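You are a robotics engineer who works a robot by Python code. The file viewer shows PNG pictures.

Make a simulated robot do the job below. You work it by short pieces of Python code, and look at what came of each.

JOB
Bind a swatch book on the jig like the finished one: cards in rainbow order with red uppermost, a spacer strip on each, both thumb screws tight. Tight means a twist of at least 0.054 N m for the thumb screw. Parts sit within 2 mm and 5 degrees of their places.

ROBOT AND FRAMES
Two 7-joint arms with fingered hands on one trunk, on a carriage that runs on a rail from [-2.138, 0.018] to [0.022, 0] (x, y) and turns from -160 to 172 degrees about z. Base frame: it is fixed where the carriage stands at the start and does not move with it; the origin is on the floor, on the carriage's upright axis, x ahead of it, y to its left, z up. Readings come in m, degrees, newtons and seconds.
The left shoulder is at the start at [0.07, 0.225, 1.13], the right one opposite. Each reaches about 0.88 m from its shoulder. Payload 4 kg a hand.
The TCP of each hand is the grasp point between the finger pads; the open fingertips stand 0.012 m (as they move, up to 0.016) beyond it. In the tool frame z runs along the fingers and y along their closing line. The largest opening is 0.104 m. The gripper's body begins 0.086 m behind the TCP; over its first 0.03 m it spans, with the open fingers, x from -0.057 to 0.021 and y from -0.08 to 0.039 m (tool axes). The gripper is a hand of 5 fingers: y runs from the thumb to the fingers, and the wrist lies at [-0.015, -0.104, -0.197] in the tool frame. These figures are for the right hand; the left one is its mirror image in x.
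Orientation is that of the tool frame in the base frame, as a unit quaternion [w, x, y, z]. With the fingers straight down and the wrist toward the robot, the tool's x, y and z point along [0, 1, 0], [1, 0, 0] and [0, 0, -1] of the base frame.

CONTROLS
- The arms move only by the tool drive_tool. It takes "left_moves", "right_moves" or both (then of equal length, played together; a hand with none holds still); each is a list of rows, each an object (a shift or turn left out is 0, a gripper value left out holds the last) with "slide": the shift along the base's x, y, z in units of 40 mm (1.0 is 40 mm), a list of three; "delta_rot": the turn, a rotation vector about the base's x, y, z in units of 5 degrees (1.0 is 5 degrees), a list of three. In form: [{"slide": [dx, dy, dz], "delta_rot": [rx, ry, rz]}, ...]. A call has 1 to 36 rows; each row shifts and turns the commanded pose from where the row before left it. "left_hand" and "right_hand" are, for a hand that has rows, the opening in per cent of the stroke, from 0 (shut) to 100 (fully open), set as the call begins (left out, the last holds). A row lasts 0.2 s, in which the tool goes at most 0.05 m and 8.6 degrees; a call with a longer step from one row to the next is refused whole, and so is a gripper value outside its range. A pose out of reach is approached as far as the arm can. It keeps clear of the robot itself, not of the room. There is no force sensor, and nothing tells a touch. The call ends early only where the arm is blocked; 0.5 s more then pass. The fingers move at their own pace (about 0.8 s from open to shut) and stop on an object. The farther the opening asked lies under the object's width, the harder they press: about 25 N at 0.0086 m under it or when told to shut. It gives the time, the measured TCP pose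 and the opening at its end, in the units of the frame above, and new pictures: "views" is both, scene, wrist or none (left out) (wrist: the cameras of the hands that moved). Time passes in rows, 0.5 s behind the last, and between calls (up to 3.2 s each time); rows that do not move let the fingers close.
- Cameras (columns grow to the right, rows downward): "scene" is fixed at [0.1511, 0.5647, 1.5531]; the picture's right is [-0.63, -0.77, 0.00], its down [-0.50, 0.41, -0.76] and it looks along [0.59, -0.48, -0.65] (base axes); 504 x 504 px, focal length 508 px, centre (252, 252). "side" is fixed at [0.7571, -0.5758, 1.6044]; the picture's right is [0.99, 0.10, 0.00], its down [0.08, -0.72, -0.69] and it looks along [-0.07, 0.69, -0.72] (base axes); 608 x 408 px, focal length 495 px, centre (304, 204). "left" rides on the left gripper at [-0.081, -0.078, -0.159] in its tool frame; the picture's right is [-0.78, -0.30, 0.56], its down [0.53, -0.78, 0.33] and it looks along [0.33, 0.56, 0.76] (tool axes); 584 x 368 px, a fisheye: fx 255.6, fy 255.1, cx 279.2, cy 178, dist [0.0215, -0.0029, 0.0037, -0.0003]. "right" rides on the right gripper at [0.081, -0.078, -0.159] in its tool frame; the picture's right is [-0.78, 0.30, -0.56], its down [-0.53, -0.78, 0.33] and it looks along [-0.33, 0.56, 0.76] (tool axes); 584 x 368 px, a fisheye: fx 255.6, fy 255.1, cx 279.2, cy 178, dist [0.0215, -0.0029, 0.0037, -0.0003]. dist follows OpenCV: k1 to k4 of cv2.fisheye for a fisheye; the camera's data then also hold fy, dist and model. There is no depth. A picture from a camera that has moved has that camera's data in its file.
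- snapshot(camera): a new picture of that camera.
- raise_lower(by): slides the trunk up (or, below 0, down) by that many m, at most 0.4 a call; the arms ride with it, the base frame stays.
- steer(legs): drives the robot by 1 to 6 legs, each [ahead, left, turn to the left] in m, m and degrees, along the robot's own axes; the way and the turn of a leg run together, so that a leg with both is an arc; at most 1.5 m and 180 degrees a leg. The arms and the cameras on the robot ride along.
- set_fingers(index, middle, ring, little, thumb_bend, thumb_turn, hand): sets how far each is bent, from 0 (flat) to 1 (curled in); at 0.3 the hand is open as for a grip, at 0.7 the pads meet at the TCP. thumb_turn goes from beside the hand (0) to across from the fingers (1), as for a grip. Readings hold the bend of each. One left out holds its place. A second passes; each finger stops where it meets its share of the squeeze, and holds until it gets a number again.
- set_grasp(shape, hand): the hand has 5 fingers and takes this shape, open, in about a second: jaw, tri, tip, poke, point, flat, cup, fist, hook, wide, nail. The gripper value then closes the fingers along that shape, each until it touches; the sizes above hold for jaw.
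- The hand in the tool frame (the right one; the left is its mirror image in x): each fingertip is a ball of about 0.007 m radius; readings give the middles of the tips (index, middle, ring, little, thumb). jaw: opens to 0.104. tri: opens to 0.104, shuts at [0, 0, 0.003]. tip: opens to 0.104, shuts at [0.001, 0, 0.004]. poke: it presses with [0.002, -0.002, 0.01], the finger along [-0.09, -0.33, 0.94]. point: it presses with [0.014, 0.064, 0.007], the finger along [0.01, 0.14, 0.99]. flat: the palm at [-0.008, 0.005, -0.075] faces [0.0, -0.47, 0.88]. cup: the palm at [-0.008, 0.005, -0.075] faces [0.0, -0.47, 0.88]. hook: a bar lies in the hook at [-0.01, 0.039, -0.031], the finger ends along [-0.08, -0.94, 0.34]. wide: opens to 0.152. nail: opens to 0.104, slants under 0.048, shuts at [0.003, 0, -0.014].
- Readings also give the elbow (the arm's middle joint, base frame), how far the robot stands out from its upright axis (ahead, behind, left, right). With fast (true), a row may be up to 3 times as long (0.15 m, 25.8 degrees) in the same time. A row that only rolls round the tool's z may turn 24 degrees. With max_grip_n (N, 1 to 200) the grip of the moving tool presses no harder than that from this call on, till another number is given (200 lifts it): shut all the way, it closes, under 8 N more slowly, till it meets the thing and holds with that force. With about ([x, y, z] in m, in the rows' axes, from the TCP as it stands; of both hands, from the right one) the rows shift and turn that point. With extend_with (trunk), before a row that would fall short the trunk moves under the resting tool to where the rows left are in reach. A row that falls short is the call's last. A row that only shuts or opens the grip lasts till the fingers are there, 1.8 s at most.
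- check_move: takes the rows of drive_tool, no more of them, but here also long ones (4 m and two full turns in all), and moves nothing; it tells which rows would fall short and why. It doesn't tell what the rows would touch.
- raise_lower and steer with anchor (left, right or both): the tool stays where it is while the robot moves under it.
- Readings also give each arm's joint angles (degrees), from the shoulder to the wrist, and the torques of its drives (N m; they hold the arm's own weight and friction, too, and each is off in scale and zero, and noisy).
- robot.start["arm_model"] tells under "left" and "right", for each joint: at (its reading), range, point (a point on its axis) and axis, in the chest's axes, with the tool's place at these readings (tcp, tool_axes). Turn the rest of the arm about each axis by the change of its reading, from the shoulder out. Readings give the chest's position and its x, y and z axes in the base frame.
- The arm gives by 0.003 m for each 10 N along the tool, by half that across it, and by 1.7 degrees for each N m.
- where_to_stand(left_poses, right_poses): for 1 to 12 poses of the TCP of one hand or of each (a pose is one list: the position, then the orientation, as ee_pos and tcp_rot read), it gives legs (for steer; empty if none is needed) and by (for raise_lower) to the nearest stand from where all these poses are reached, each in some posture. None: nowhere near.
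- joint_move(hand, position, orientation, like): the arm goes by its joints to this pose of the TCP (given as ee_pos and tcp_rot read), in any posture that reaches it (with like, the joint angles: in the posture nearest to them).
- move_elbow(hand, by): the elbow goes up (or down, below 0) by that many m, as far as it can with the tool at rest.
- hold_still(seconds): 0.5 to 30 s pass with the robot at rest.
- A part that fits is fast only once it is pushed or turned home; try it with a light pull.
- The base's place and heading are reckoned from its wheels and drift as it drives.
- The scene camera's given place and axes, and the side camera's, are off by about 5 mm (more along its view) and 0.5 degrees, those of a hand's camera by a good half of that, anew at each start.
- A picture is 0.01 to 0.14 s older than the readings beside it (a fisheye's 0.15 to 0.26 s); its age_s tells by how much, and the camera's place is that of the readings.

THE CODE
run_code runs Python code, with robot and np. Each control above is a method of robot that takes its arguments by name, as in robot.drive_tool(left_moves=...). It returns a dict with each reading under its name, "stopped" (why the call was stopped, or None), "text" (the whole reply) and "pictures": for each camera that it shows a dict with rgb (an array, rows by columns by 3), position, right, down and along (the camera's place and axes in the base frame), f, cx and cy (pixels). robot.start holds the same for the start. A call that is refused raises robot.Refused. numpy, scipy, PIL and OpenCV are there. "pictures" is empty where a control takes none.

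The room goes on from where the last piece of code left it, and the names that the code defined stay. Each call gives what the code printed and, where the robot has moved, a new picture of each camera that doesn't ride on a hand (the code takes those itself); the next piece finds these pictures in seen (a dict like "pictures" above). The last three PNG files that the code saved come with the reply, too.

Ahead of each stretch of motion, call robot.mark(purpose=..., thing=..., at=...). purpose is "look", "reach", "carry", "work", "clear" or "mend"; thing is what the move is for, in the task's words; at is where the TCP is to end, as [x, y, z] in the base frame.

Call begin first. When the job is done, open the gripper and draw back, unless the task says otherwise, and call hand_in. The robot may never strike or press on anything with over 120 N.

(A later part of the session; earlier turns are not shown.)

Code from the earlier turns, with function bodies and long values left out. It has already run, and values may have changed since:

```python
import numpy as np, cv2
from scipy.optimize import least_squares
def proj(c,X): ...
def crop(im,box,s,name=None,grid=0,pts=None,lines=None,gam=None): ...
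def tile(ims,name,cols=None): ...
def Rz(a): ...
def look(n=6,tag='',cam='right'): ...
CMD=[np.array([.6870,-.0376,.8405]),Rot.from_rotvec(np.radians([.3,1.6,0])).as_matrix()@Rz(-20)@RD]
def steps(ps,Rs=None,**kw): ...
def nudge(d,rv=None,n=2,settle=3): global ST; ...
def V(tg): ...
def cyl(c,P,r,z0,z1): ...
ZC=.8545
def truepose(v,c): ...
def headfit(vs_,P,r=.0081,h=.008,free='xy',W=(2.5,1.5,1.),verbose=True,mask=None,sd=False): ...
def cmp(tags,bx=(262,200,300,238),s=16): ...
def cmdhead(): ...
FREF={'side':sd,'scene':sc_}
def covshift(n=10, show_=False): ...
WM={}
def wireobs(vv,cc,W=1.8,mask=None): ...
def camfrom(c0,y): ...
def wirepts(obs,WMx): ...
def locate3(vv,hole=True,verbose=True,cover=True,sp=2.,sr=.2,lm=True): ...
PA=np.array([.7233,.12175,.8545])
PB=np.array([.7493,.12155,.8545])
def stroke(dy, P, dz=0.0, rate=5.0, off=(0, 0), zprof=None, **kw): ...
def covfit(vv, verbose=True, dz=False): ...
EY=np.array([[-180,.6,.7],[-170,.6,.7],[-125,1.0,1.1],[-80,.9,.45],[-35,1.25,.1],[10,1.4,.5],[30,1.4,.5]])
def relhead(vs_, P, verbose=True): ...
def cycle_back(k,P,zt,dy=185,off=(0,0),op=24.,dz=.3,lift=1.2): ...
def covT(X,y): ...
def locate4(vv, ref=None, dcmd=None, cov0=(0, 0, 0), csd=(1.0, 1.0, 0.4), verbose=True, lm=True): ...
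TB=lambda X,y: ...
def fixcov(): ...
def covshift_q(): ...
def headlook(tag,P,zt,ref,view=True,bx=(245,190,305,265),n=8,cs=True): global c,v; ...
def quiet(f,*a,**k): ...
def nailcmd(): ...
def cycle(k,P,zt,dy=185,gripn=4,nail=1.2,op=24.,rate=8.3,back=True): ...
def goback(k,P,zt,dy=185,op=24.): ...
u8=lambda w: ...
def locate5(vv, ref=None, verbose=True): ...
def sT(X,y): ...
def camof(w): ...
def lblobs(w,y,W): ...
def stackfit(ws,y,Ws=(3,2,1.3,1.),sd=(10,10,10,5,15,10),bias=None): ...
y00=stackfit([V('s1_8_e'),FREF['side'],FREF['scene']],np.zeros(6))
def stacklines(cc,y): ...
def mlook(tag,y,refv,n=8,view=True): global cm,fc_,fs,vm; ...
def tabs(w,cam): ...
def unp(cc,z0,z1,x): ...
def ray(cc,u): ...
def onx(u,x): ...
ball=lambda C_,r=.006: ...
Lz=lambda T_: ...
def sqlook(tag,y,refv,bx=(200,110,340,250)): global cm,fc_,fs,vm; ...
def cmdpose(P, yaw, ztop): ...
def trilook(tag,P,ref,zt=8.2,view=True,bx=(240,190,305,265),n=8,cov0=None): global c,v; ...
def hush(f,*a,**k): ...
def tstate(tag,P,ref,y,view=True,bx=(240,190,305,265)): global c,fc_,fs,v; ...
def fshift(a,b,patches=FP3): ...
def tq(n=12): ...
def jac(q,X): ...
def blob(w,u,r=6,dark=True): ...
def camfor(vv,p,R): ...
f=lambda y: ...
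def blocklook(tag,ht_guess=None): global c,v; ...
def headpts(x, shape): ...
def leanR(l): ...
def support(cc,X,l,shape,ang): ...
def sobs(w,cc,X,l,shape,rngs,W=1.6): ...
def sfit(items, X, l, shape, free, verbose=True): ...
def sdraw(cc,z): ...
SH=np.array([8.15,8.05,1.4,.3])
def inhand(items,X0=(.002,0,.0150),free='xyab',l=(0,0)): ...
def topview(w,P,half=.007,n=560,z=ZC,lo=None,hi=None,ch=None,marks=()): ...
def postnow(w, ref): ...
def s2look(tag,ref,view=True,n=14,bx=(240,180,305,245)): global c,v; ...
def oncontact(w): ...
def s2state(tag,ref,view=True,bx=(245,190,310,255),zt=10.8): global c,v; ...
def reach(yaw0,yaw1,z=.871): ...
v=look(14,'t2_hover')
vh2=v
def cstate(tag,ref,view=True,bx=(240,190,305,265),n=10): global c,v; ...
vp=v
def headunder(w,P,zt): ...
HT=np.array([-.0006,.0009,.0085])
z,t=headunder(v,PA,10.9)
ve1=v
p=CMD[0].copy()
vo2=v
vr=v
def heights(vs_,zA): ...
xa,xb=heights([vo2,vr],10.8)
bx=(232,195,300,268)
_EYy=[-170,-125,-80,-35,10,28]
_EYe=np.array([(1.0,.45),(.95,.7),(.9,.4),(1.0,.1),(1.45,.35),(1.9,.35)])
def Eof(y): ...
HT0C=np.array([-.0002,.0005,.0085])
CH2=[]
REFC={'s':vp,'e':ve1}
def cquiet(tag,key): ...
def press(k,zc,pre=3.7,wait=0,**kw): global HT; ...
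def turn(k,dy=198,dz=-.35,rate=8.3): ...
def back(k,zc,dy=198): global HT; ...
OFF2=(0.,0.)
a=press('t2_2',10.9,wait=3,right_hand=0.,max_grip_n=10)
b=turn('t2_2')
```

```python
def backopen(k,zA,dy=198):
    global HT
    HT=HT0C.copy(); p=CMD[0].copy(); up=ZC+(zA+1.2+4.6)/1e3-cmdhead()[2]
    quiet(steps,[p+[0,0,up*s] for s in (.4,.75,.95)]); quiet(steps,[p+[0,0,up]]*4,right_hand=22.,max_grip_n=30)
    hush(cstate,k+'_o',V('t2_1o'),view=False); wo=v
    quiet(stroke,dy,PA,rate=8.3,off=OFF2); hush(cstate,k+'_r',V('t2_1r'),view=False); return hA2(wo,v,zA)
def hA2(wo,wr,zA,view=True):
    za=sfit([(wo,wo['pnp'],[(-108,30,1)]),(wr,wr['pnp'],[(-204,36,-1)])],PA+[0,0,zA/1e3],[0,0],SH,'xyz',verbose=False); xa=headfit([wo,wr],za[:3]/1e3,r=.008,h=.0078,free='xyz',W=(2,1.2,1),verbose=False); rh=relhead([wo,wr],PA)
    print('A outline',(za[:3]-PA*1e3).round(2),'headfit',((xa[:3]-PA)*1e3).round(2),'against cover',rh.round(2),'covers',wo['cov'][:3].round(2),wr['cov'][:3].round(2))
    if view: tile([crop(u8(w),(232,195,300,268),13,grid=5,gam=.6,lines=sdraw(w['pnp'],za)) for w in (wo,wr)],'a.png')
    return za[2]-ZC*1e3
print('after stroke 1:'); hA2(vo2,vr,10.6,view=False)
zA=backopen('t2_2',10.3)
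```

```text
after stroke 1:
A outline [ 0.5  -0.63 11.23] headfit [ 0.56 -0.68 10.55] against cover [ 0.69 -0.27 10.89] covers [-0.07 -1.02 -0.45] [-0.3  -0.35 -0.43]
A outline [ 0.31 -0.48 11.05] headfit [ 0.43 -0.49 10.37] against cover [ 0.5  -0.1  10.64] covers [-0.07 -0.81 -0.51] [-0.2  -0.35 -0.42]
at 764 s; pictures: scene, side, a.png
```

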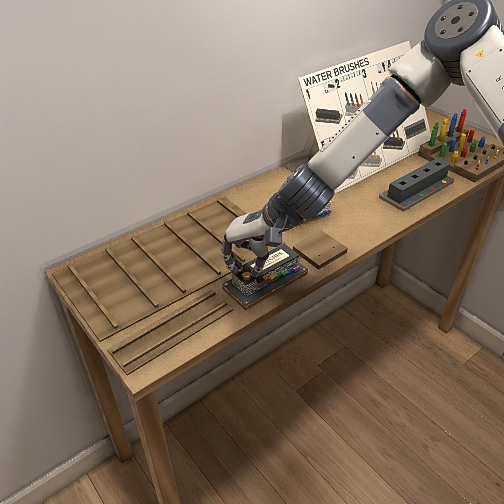

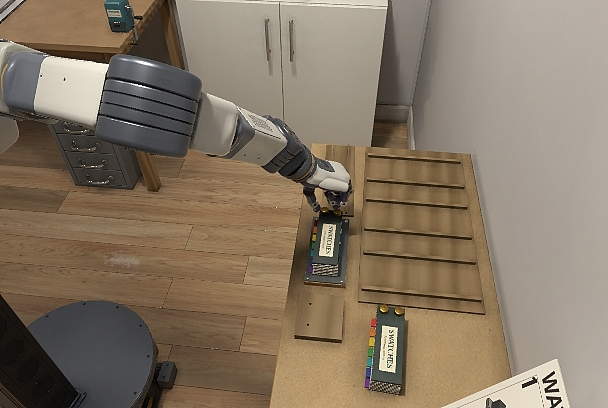

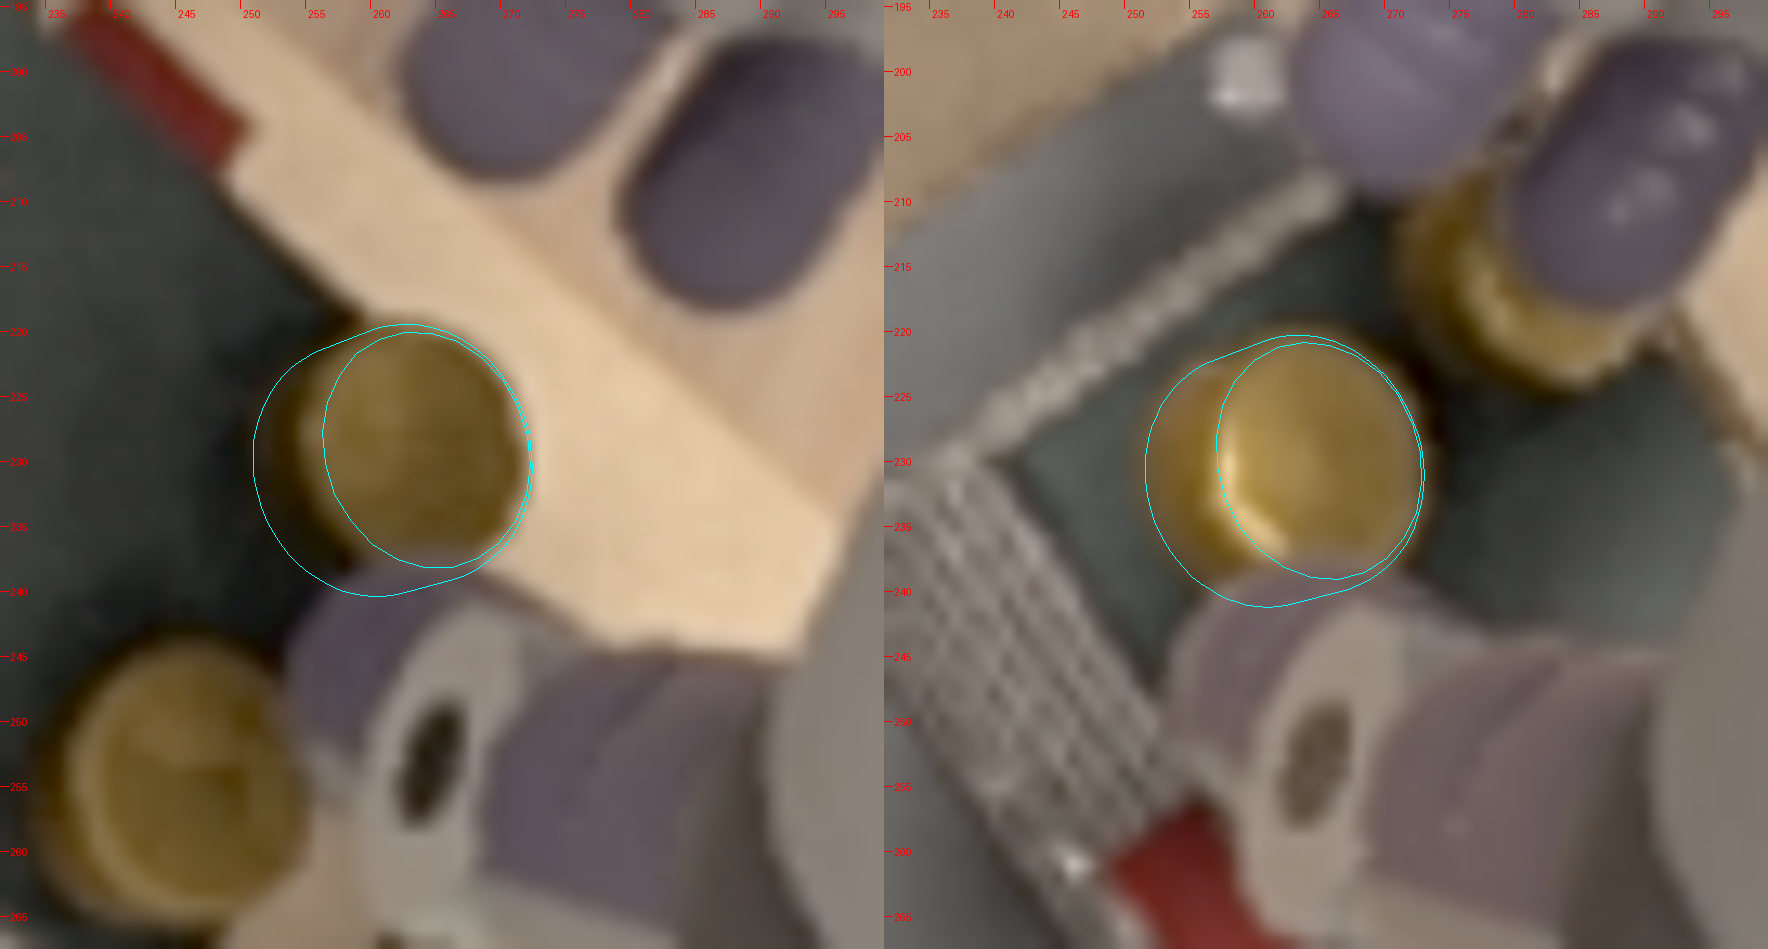

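```python
a=press('t2_3',10.6,pre=3.,wait=3,right_hand=0.,max_grip_n=10); b=turn('t2_3'); CH2.append((a,b)); back('t2_3',b)
a=press('t2_4',10.25,pre=3.); b=turn('t2_4'); CH2.append((a,b))
zA=backopen('t2_4',9.7); print(CH2)
```

```text
t2_3 pressed: cone [ 1.09 -0.07 11.79] head [-0.49 -0.52] in tool [ 0.2 -1.1  9.7] cover [-0.32 -0.25 -0.16] tq [-3.11, 5.98, 5.04, 2.02, 0.02, 0.2, -0.09]
t2_3 turned:  cone [-0.06 -0.1  12.09] E [0.9 0.4 3.6] cover [ 0.16 -1.27 -0.5 ] fixed [-0.88 -0.29] tips [[8.3, 0.6, 4.0], [-9.1, -0.1, 3.4], [0.9, -7.3, 1.6]] tq [2.51, 7.43, 5.73, 1.27, 0.08, 0.21, -0.14] q [45.4, 84.6, -68.5, 56.9, -60.1, 100.1, 32.0]
t2_3 back:    cone [ 0.88 -1.14 15.25] t 779.7
t2_4 pressed: cone [ 0.39  0.78 11.4 ] head [0.26 0.56] in tool [-0.3  0.3  9.7] cover [ 0.01 -0.12 -0.44] tq [-2.23, 7.82, 5.93, 1.11, -0.15, 0.23, -0.17]
t2_4 turned:  cone [ 0.74 -0.01 11.69] E [1.7 0.4 3.6] cover [ 1.26 -1.07 -0.93] fixed [-0.66 -0.17] tips [[9.0, 1.1, 4.3], [-9.1, 0.2, 2.5], [0.4, -6.0, 2.5]] tq [3.24, 8.76, 5.25, 0.63, -0.11, 0.1, -0.09] q [40.9, 84.3, -63.1, 56.4, -61.0, 100.5, 32.0]
A outline [ 0.43 -0.92 10.37] headfit [ 0.53 -0.98  9.67] against cover [ 0.08 -0.33  9.89] covers [ 0.39 -1.16 -0.52] [ 0.35 -0.59 -0.46]
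[(12.121308107460704, 12.117831314720107), (11.791947379815703, 12.094312110149108), (11.403401038018735, 11.685854252778904)]
at 795 s; pictures: scene, side, a.png
```

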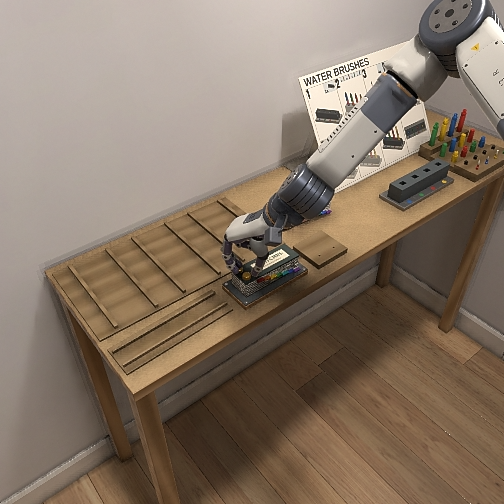

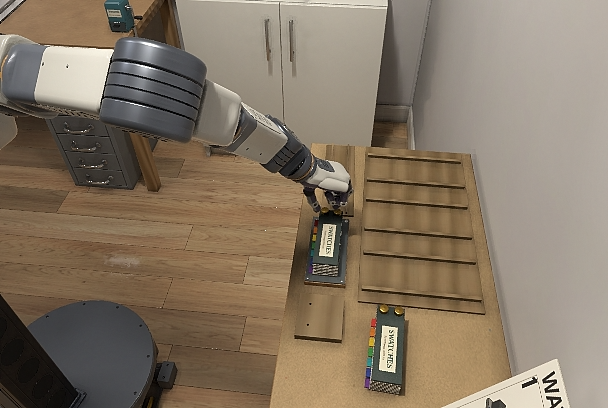

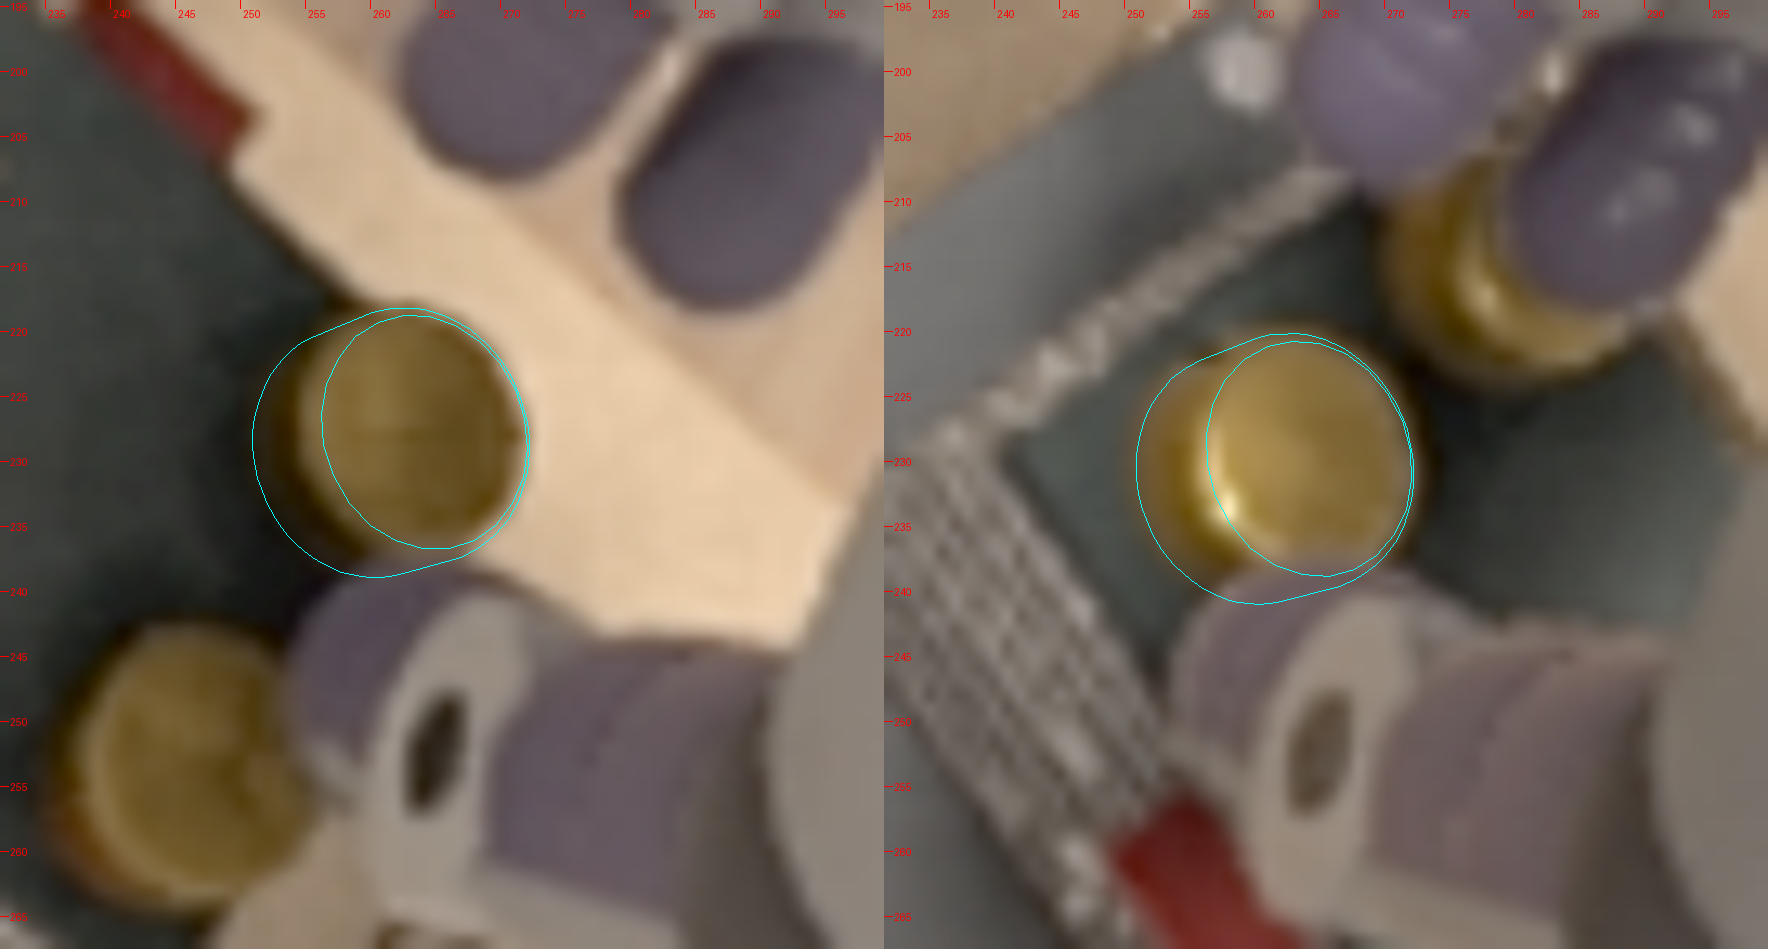

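```python
print(ST['right_joint angles'])
OFF2=(-.1,.3)
a=press('t2_5',9.9,pre=3.,wait=3,right_hand=0.,max_grip_n=10); b=turn('t2_5'); CH2.append((a,b)); back('t2_5',b)
a=press('t2_6',9.5,pre=3.); b=turn('t2_6'); CH2.append((a,b)); back('t2_6',b)
print(ST['right_joint angles'])
```

```text
[39.2, 113.1, -85.4, 110.8, -147.0, 28.8, -85.2]
t2_5 pressed: cone [ 0.92 -0.66 10.58] head [ 0.77 -0.34] in tool [0.2 0.5 9.2] cover [ 0.08 -0.34 -0.23] tq [-2.38, 7.82, 5.78, 1.12, -0.19, 0.25, -0.06]
t2_5 turned:  cone [ 0.59  0.12 10.89] E [1.7 0.3 3.1] cover [ 0.39 -0.87 -0.43] fixed [-0.9   0.04] tips [[9.4, 0.6, 3.5], [-8.1, 3.4, 2.4], [-0.4, -5.0, 2.6]] tq [3.36, 8.96, 6.05, 1.32, 0.12, 0.24, -0.07] q [42.0, 83.9, -64.4, 55.8, -60.9, 100.6, 31.9]
t2_5 back:    cone [ 1.83  1.01 14.15] t 810.4
t2_6 pressed: cone [ 0.72 -0.19 10.74] head [0.16 0.41] in tool [0.6 0.3 9.7] cover [ 0.2  -0.14 -0.15] tq [-2.81, 7.59, 5.82, 1.42, -0.14, 0.2, -0.14]
t2_6 turned:  cone [ 0.96  0.71 11.08] E [2.1 0.9 3.7] cover [ 2.26 -1.52 -0.14] fixed [ 2.2  -0.72] tips [[8.0, 3.4, 3.9], [-9.2, 4.1, 4.2], [-1.5, -2.5, 1.6]] tq [3.43, 9.29, 5.77, 0.87, -0.08, 0.22, -0.08] q [42.5, 83.6, -65.1, 55.6, -61.1, 100.3, 31.5]
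t2_6 back:    cone [ 1.8   0.76 15.12] t 823.9
[35.5, 112.6, -83.5, 110.2, -149.7, 27.5, -81.6]
at 824 s; pictures: scene, side
```

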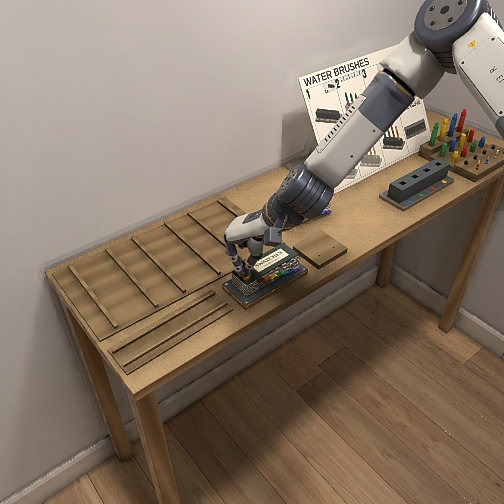

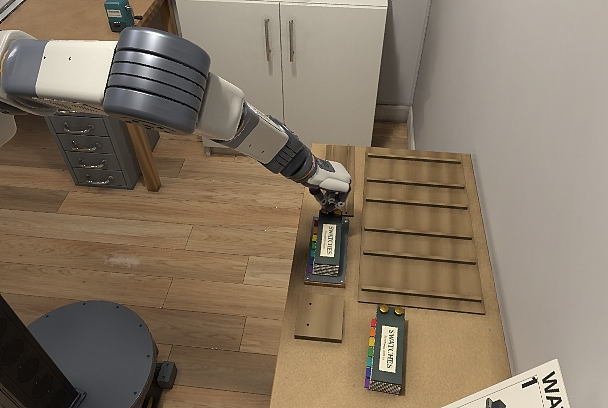

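```python
vr6=v; covshift(); fs=look(10,'','side'); fc_=look(10,'','scene')
w=V('t2_6_e'); w2=dict(v); locate5(w2,ref=V('t2_5_r'))
y10=stackfit([w2,fs,fc_],y00+[1,0,0,0,0,1],Ws=(4,3,2,1.3,1),sd=(3,3,1,.5,1,3)); print((y10-y00).round(2)); print(v['cov'])
for cam,w_ in (('side',fs),('scene',fc_)):
    a,b=tabs(FREF[cam],cam),tabs(w_,cam); print(cam,{k:(b[k][0]-a[k][0]).round(1).tolist() for k in b if k in a})
cmp(['t2_5_e','t2_6_e','t2_6_r'],bx=(240,195,285,262),s=14)
tile([crop(u8(fs),(303,205,352,285),12,grid=5,gam=.7,lines=stacklines(fs,y00)[:3]),crop(u8(fc_),(220,238,310,310),12,grid=5,gam=.7)],'b.png')
```

```text
side [([-0.02, -0.14], 0.97), ([0.23, -0.18], 0.92), None]
scene [None, ([0.42, -0.48], 0.92), ([0.89, -0.42], 0.94)]
t2_6_r true [0.7247 0.1221 0.8773] sd [0.41 0.69 0.53] cover [0. 0. 0.] edges 88 pts 3
stack [-0.09 -1.23 -1.36 -0.26 -0.14  1.22] sd [0.57 0.24 0.43 0.28 0.6  0.27] [13, 42, 39] rms 0.47
[-0.47 -0.71 -0.58 -0.07 -0.22  1.18]
[-0.74659832 -0.99167301 -2.39200749  0.        ]
side {'red': [-0.4, -0.2], 'orange': [-0.6, -1.0], 'yellow': [-1.8, -0.1]}
scene {'red': [0.1, 0.2], 'orange': [-0.4, 0.3], 'yellow': [0.4, -1.7], 'green': [-1.2, 0.7], 'teal': [0.4, -0.5], 'blue': [-0.2, 0.7], 'purple': [-0.3, 0.9]}
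at 824 s; pictures: a.png
```

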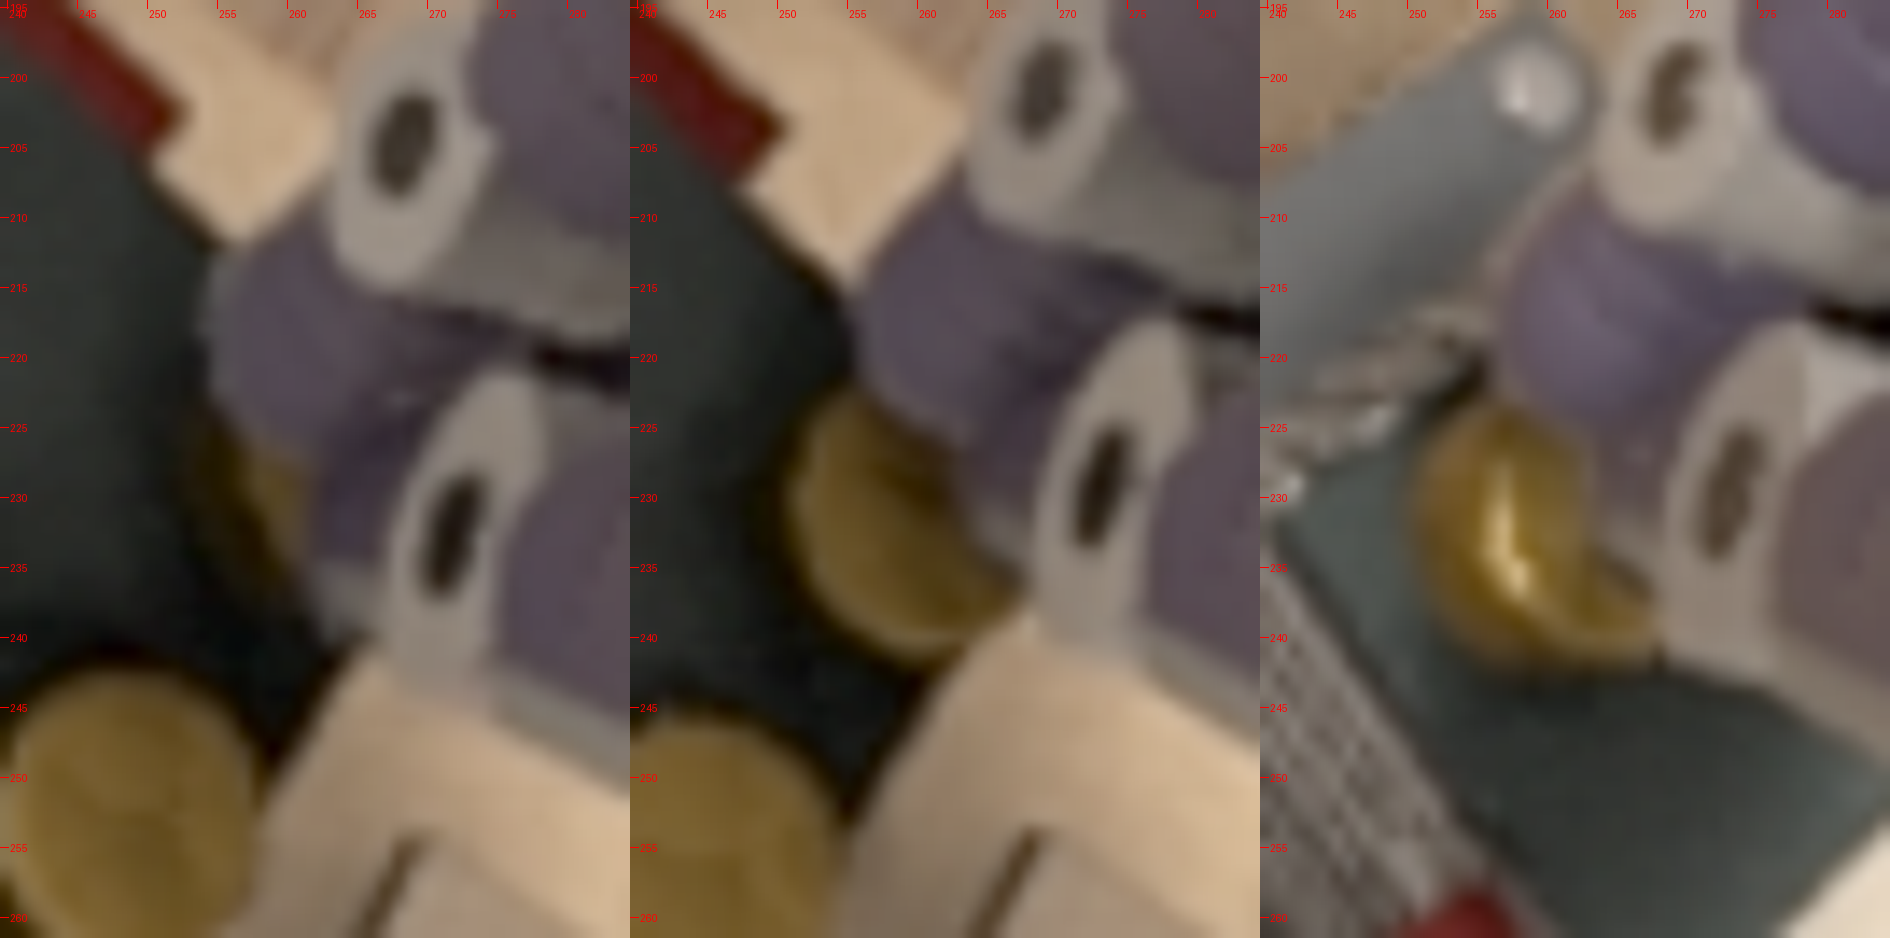

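```python
HT=np.array([-.0006,.0014,.003]); OFF2=(-.2,0.)
print('tcp cmd over cover',(CMD[0][2]-ZC)*1e3)
dz=(ZC+.0126-CMD[0][2])*1e3
robot.mark(purpose='reach',thing='second thumb screw',at=[float(PA[0]),float(PA[1]),float(ZC+.0113)])
quiet(stroke,-110,PA,dz=0.,rate=8.3,off=OFF2,right_hand=21.,max_grip_n=30,rest=1)
p=CMD[0].copy(); quiet(steps,[p+[0,0,dz/1e3*s] for s in (.25,.55,.8,.95,1,1,1)])
v=look(12,'t2_down'); v['cmd']=(CMD[0].copy(),CMD[1].copy()); c=locate4(v,ref=V('s2_o1'),cov0=np.array([-.3,-.3,.8]),csd=(.7,.7,.7)); vd2=v
xa=headfit([v],PA+[0,0,.0085],r=.008,h=.0078,free='xy'); xb=headfit([v],PB+[0,0,.0085],r=.008,h=.0078,free='xy')
print('tcp over cover',(v['ptrue'][2]-ZC)*1e3,'E',((v['ptrue']+v['Rtrue']@HT-cmdhead())*1e3).round(1),'A',((xa[:3]-PA)*1e3).round(2),'B',((xb[:3]-PB)*1e3).round(2),'in tool',(v['Rtrue'].T@(xa[:3]-v['ptrue'])*1e3).round(2),ST['right_joint torques'],ST['right_width'])
bx=(228,185,300,260); tile([crop(u8(v),bx,13,grid=5,gam=.6,lines=cyl(c,xa,.008,xa[2]-.0078,xa[2])+cyl(c,xb,.008,xb[2]-.0078,xb[2])),crop(u8(V('t1_down')),bx,13,grid=5,gam=.6)],'a.png')
```

```text
tcp cmd over cover 23.08465541502869
t2_down true [0.7256 0.1237 0.8687] sd [0.54 0.3  0.35] cover [-0.75 -0.42  1.33] edges 253 pts 3
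head [723.03 120.51 863.     8.     7.8 ] n [50] rms 0.34
head [749.51 121.43 863.     8.     7.8 ] n [71] rms 0.30
tcp over cover 14.222397465069147 E [3.  0.9 1.6] A [-0.27 -1.24  8.5 ] B [ 0.21 -0.12  8.5 ] in tool [-3.    2.77  5.72] [5.49, 8.54, 8.59, 1.82, -0.39, 0.72, -0.03] 0.0199
at 829 s; pictures: scene, side, a.png
```

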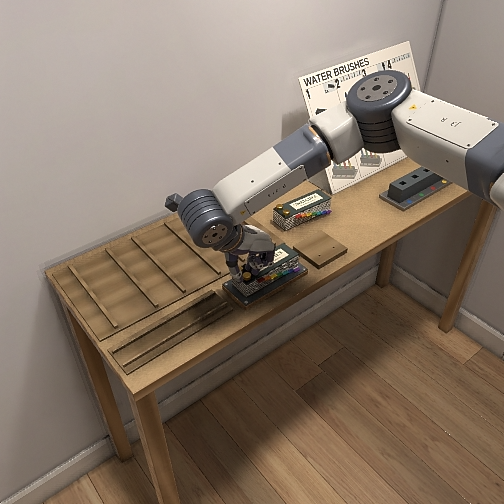

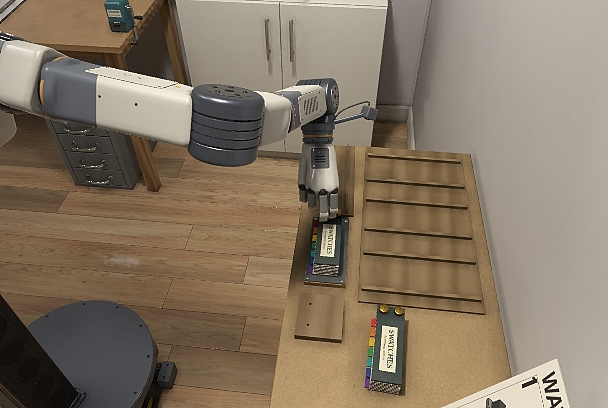

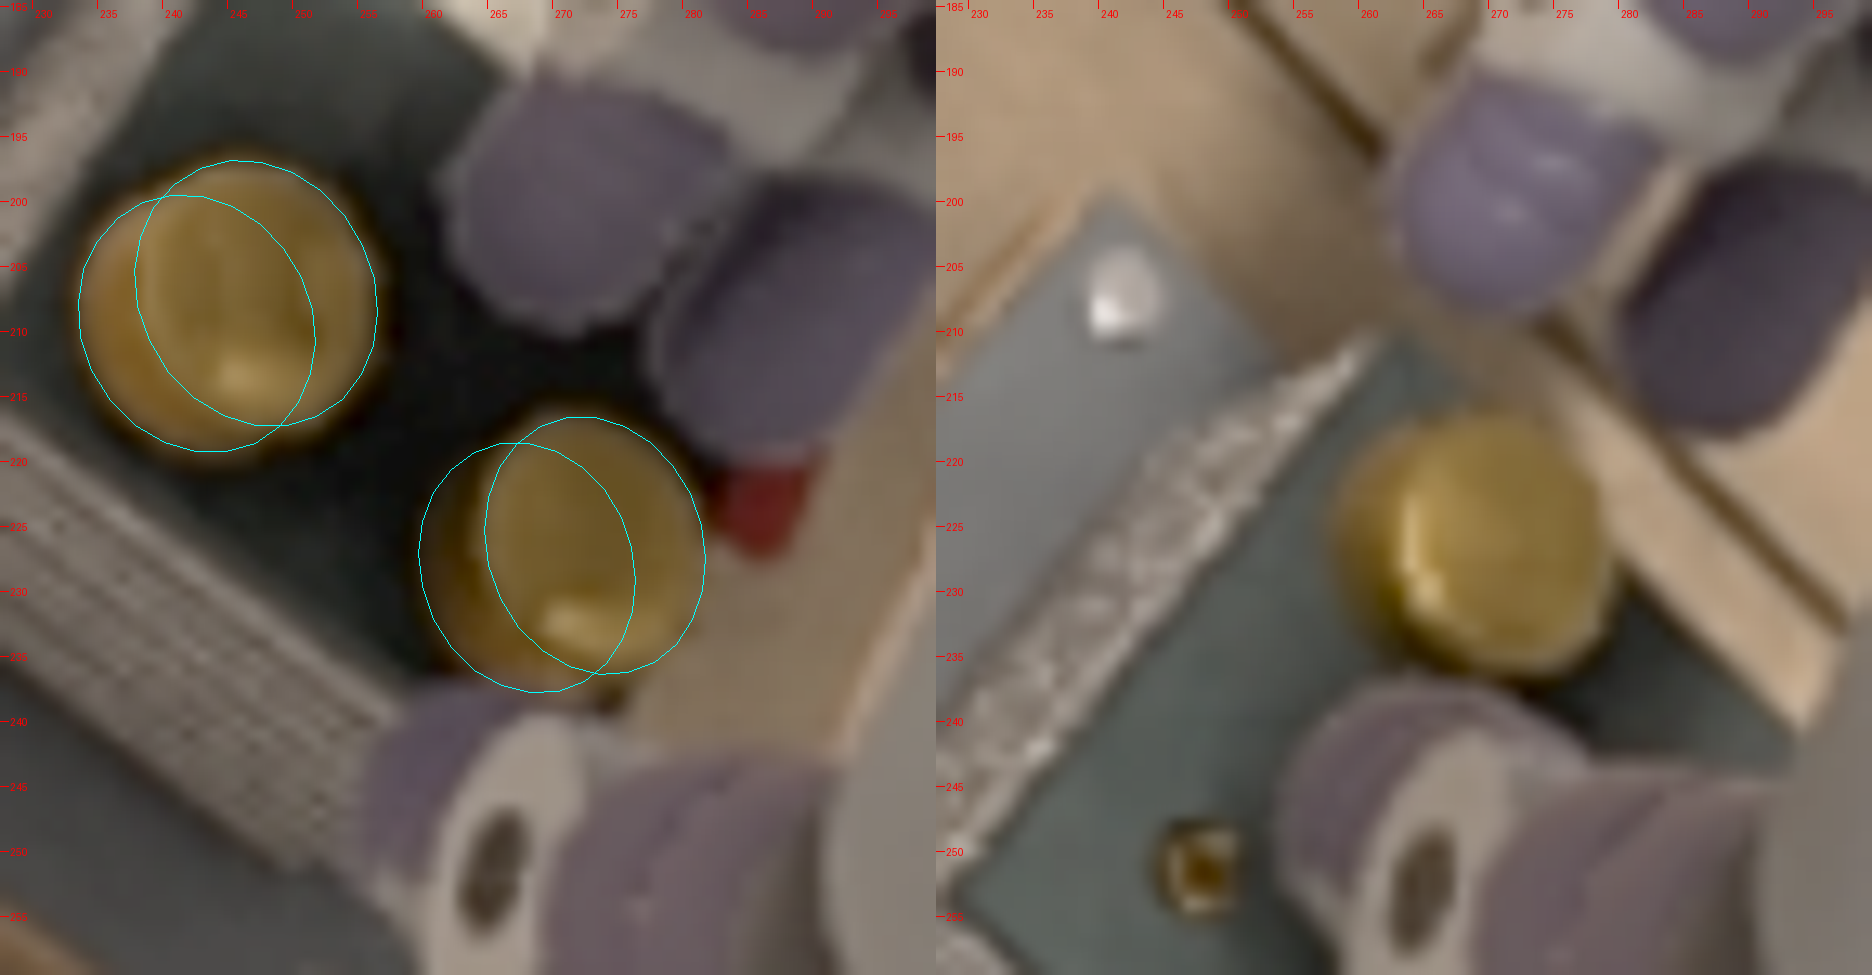

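```python
print('reading-cmd',((np.array(ST['right_ee_pos'])-CMD[0])*1e3).round(1), vd2['res'])
def loccover(vv,verbose=True):
    # camera relative to the cover alone (orientation from the arm)
    c0=dict(vv['pnp']); O=(PA+PB)/2; y_=vv['cov']; Rc=Rz(y_[2]); c0['t']=Rc.T@(c0['t']-O-np.r_[y_[:2],0]/1e3)+O; c0['R']=c0['R']@Rc
    keep=dict(WM); y=np.zeros(6)
    try:
        for k in list(WM):
            if k[0] not in 'cl': WM.pop(k)
        for w in (2.5,1.5,1.2):
            ob=wireobs(vv,camfrom(c0,y),w); X=wirepts(ob,WM); u=np.array([o[3] for o in ob]); n=np.array([o[4] for o in ob]); ks=[o[0] for o in ob]; cnt=np.array([ks.count(k) for k in ks])
            o=least_squares(lambda y:np.r_[((proj(camfrom(c0,y),X)-u)*n).sum(1)/(.2*np.sqrt(np.maximum(cnt/2,1))),y/[4,4,4,.12,.12,.5]],y,loss='soft_l1'); y=o.x
    finally: WM.clear(); WM.update(keep)
    if verbose: print(vv['tag'],'shift',y.round(2),'sd',np.sqrt(np.diag(np.linalg.inv(o.jac.T@o.jac))).round(2),{k:ks.count(k) for k in set(ks)})
    w=dict(vv); truepose(w,camfrom(c0,y)); return w
wd=loccover(vd2); print('tcp over cover',(wd['ptrue'][2]-ZC)*1e3)
for t_ in ('t1_down','t1_o','t2_4_o','t2_4_r','t2_6_r','s2_o1','s2_over'): w=loccover(V(t_))
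# fixed cameras: where are the fingertips and heads
fs=look(16,'','side'); fc_=look(16,'','scene')
T3_=vd2['ptrue']+np.array(ST['right_fingertips'])[[0,1,4]]@vd2['Rtrue'].T
def ballw(cc,C_,r): 
    d=(C_-cc['t'])/np.linalg.norm(C_-cc['t']); e1=np.cross(d,[0,0,1]); e1/=np.linalg.norm(e1); e2=np.cross(d,e1); a=np.linspace(0,6.3,30)[:,None]; return proj(cc,C_+r*(np.cos(a)*e1+np.sin(a)*e2))
L=lambda cc:[ballw(cc,C_,r) for C_,r in zip(T3_,(.006,.006,.0075))]+cyl(cc,xa,.008,ZC,xa[2])+cyl(cc,xb,.008,ZC,xb[2])
tile([crop(u8(fc_),(225,255,265,290),22,grid=5,gam=.6),crop(u8(fc_),(225,255,265,290),22,grid=5,gam=.6,lines=L(fc_)),crop(u8(fs),(310,195,350,230),22,grid=5,gam=.6),crop(u8(fs),(310,195,350,230),22,grid=5,gam=.6,lines=L(fs))],'a.png',cols=2)
```

```text
reading-cmd [1.4 0.4 1.1] {'r3L': 0.03, 'lF': -0.38, 'r5R': 0.07, 'cF': 0.4, 's2N': -0.1, 's1N': 0.13, 'r4L': 0.0, 'r3R': -0.04, 'r6L': 0.04, 'r6R': 0.01, 'lH': -0.14, 'r5L': 0.02, 'cT': -0.01, 'cH': 0.05, 's2F': -0.02, 'lT': -0.13, 'r4R': 0.1}
t2_down shift [ 0.31 -0.17  0.28  0.05 -0.01 -0.11] sd [0.62 0.35 0.72 0.13 0.12 0.18] {'lF': 18, 'cF': 28, 'lH': 2, 'cT': 10, 'cH': 7, 'lT': 5}
tcp over cover 14.411667397867811
t1_down shift [ 0.04 -0.03  0.07  0.01  0.02  0.01] sd [0.41 0.4  0.55 0.12 0.12 0.09] {'lN': 8, 'lF': 4, 'cF': 5, 'cN': 5, 'cT': 10, 'cH': 10, 'lT': 5}
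t1_o shift [ 1.15  0.36 -0.12  0.   -0.    0.05] sd [1.01 2.03 3.48 0.12 0.12 0.47] {'cF': 2, 'cH': 4}
t2_4_o shift [ 0.16 -0.19  0.02  0.07  0.05  0.03] sd [0.44 0.6  0.38 0.14 0.13 0.14] {'lN': 18, 'lF': 18, 'cF': 32, 'cN': 23, 'lH': 5, 'cT': 10, 'lT': 5}
t2_4_r shift [-0.15 -0.07 -0.01  0.01 -0.02  0.03] sd [0.47 0.51 0.54 0.12 0.12 0.12] {'lN': 6, 'lF': 3, 'cF': 4, 'cN': 5, 'cT': 3, 'cH': 5, 'lT': 5}
t2_6_r shift [-0.53  0.64  0.82 -0.02 -0.02 -0.06] sd [0.49 0.55 0.57 0.12 0.12 0.14] {'lF': 2, 'cF': 4, 'cN': 5, 'cT': 4, 'cH': 5, 'lT': 4}
s2_o1 shift [ 0.33 -0.18  0.69  0.09 -0.03 -0.07] sd [0.41 0.58 0.47 0.15 0.12 0.14] {'lN': 18, 'lF': 18, 'cF': 32, 'cN': 23, 'lH': 5, 'cT': 3, 'cH': 4, 'lT': 5}
s2_over shift [-0.4  -0.14 -0.02  0.    0.02  0.21] sd [1.21 1.98 3.41 0.12 0.12 0.36] {'cF': 10, 'cH': 10}
at 829 s; pictures: a.png
```

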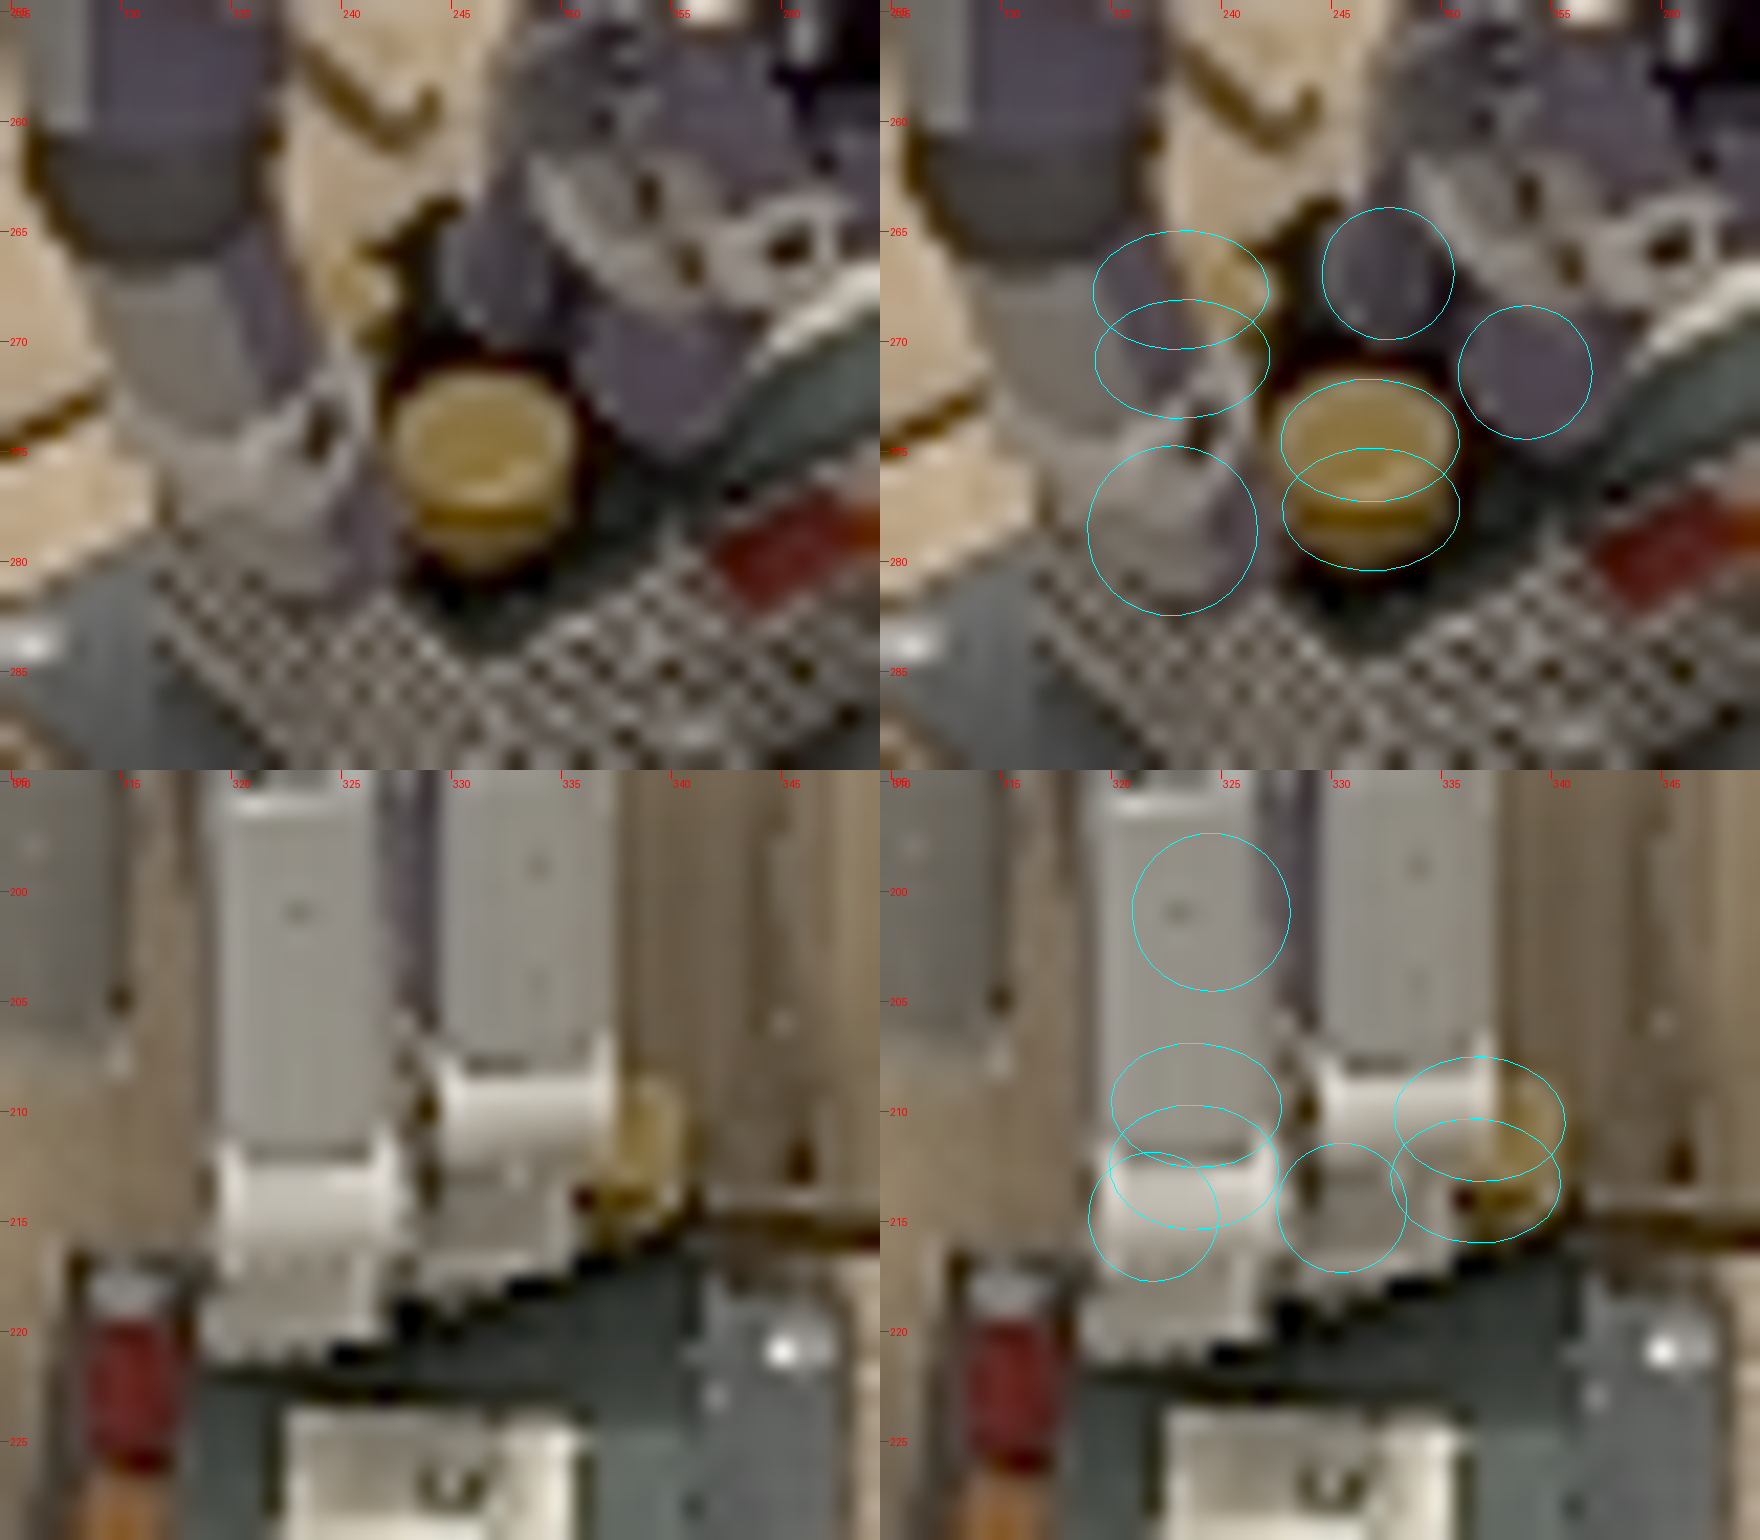

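```python
robot.mark(purpose='work',thing='second thumb screw',at=[float(PA[0]),float(PA[1]),float(ZC+.0113)])
p=CMD[0].copy(); d=np.array([-.0014,-.0005,-.0009]); quiet(steps,[p+d*.6,p+d,p+d]); quiet(steps,[p+d]*7,right_hand=0.,max_grip_n=7)
y11=tstate('t2_grip',PA,vd2,y10,view=False); vg=v; print(fixcov())
bx=(240,190,305,265); tile([crop(u8(w),bx,14,grid=5,gam=.6) for w in (v,V('t1_grip'))],'a.png')
```

```text
t2_grip yaw -82.0 tcp over cover 13.19 E [2.8 0.1 1.5] rot [ 0.28 -0.01  0.18] w 0.0058 | cover at post [-0.5 -1.1 -0.5] tilt,yaw [-0.08 -0.55  0.97]
   tips [[7.9, 10.4, 3.5], [-9.3, 9.9, 4.4], [-0.1, -14.3, 3.8]] tq [5.33, 9.16, 7.84, 1.64, -0.45, 0.69, 0.05]
[ 0.35 -0.35  0.  ]
at 832 s; pictures: scene, side, a.png
```

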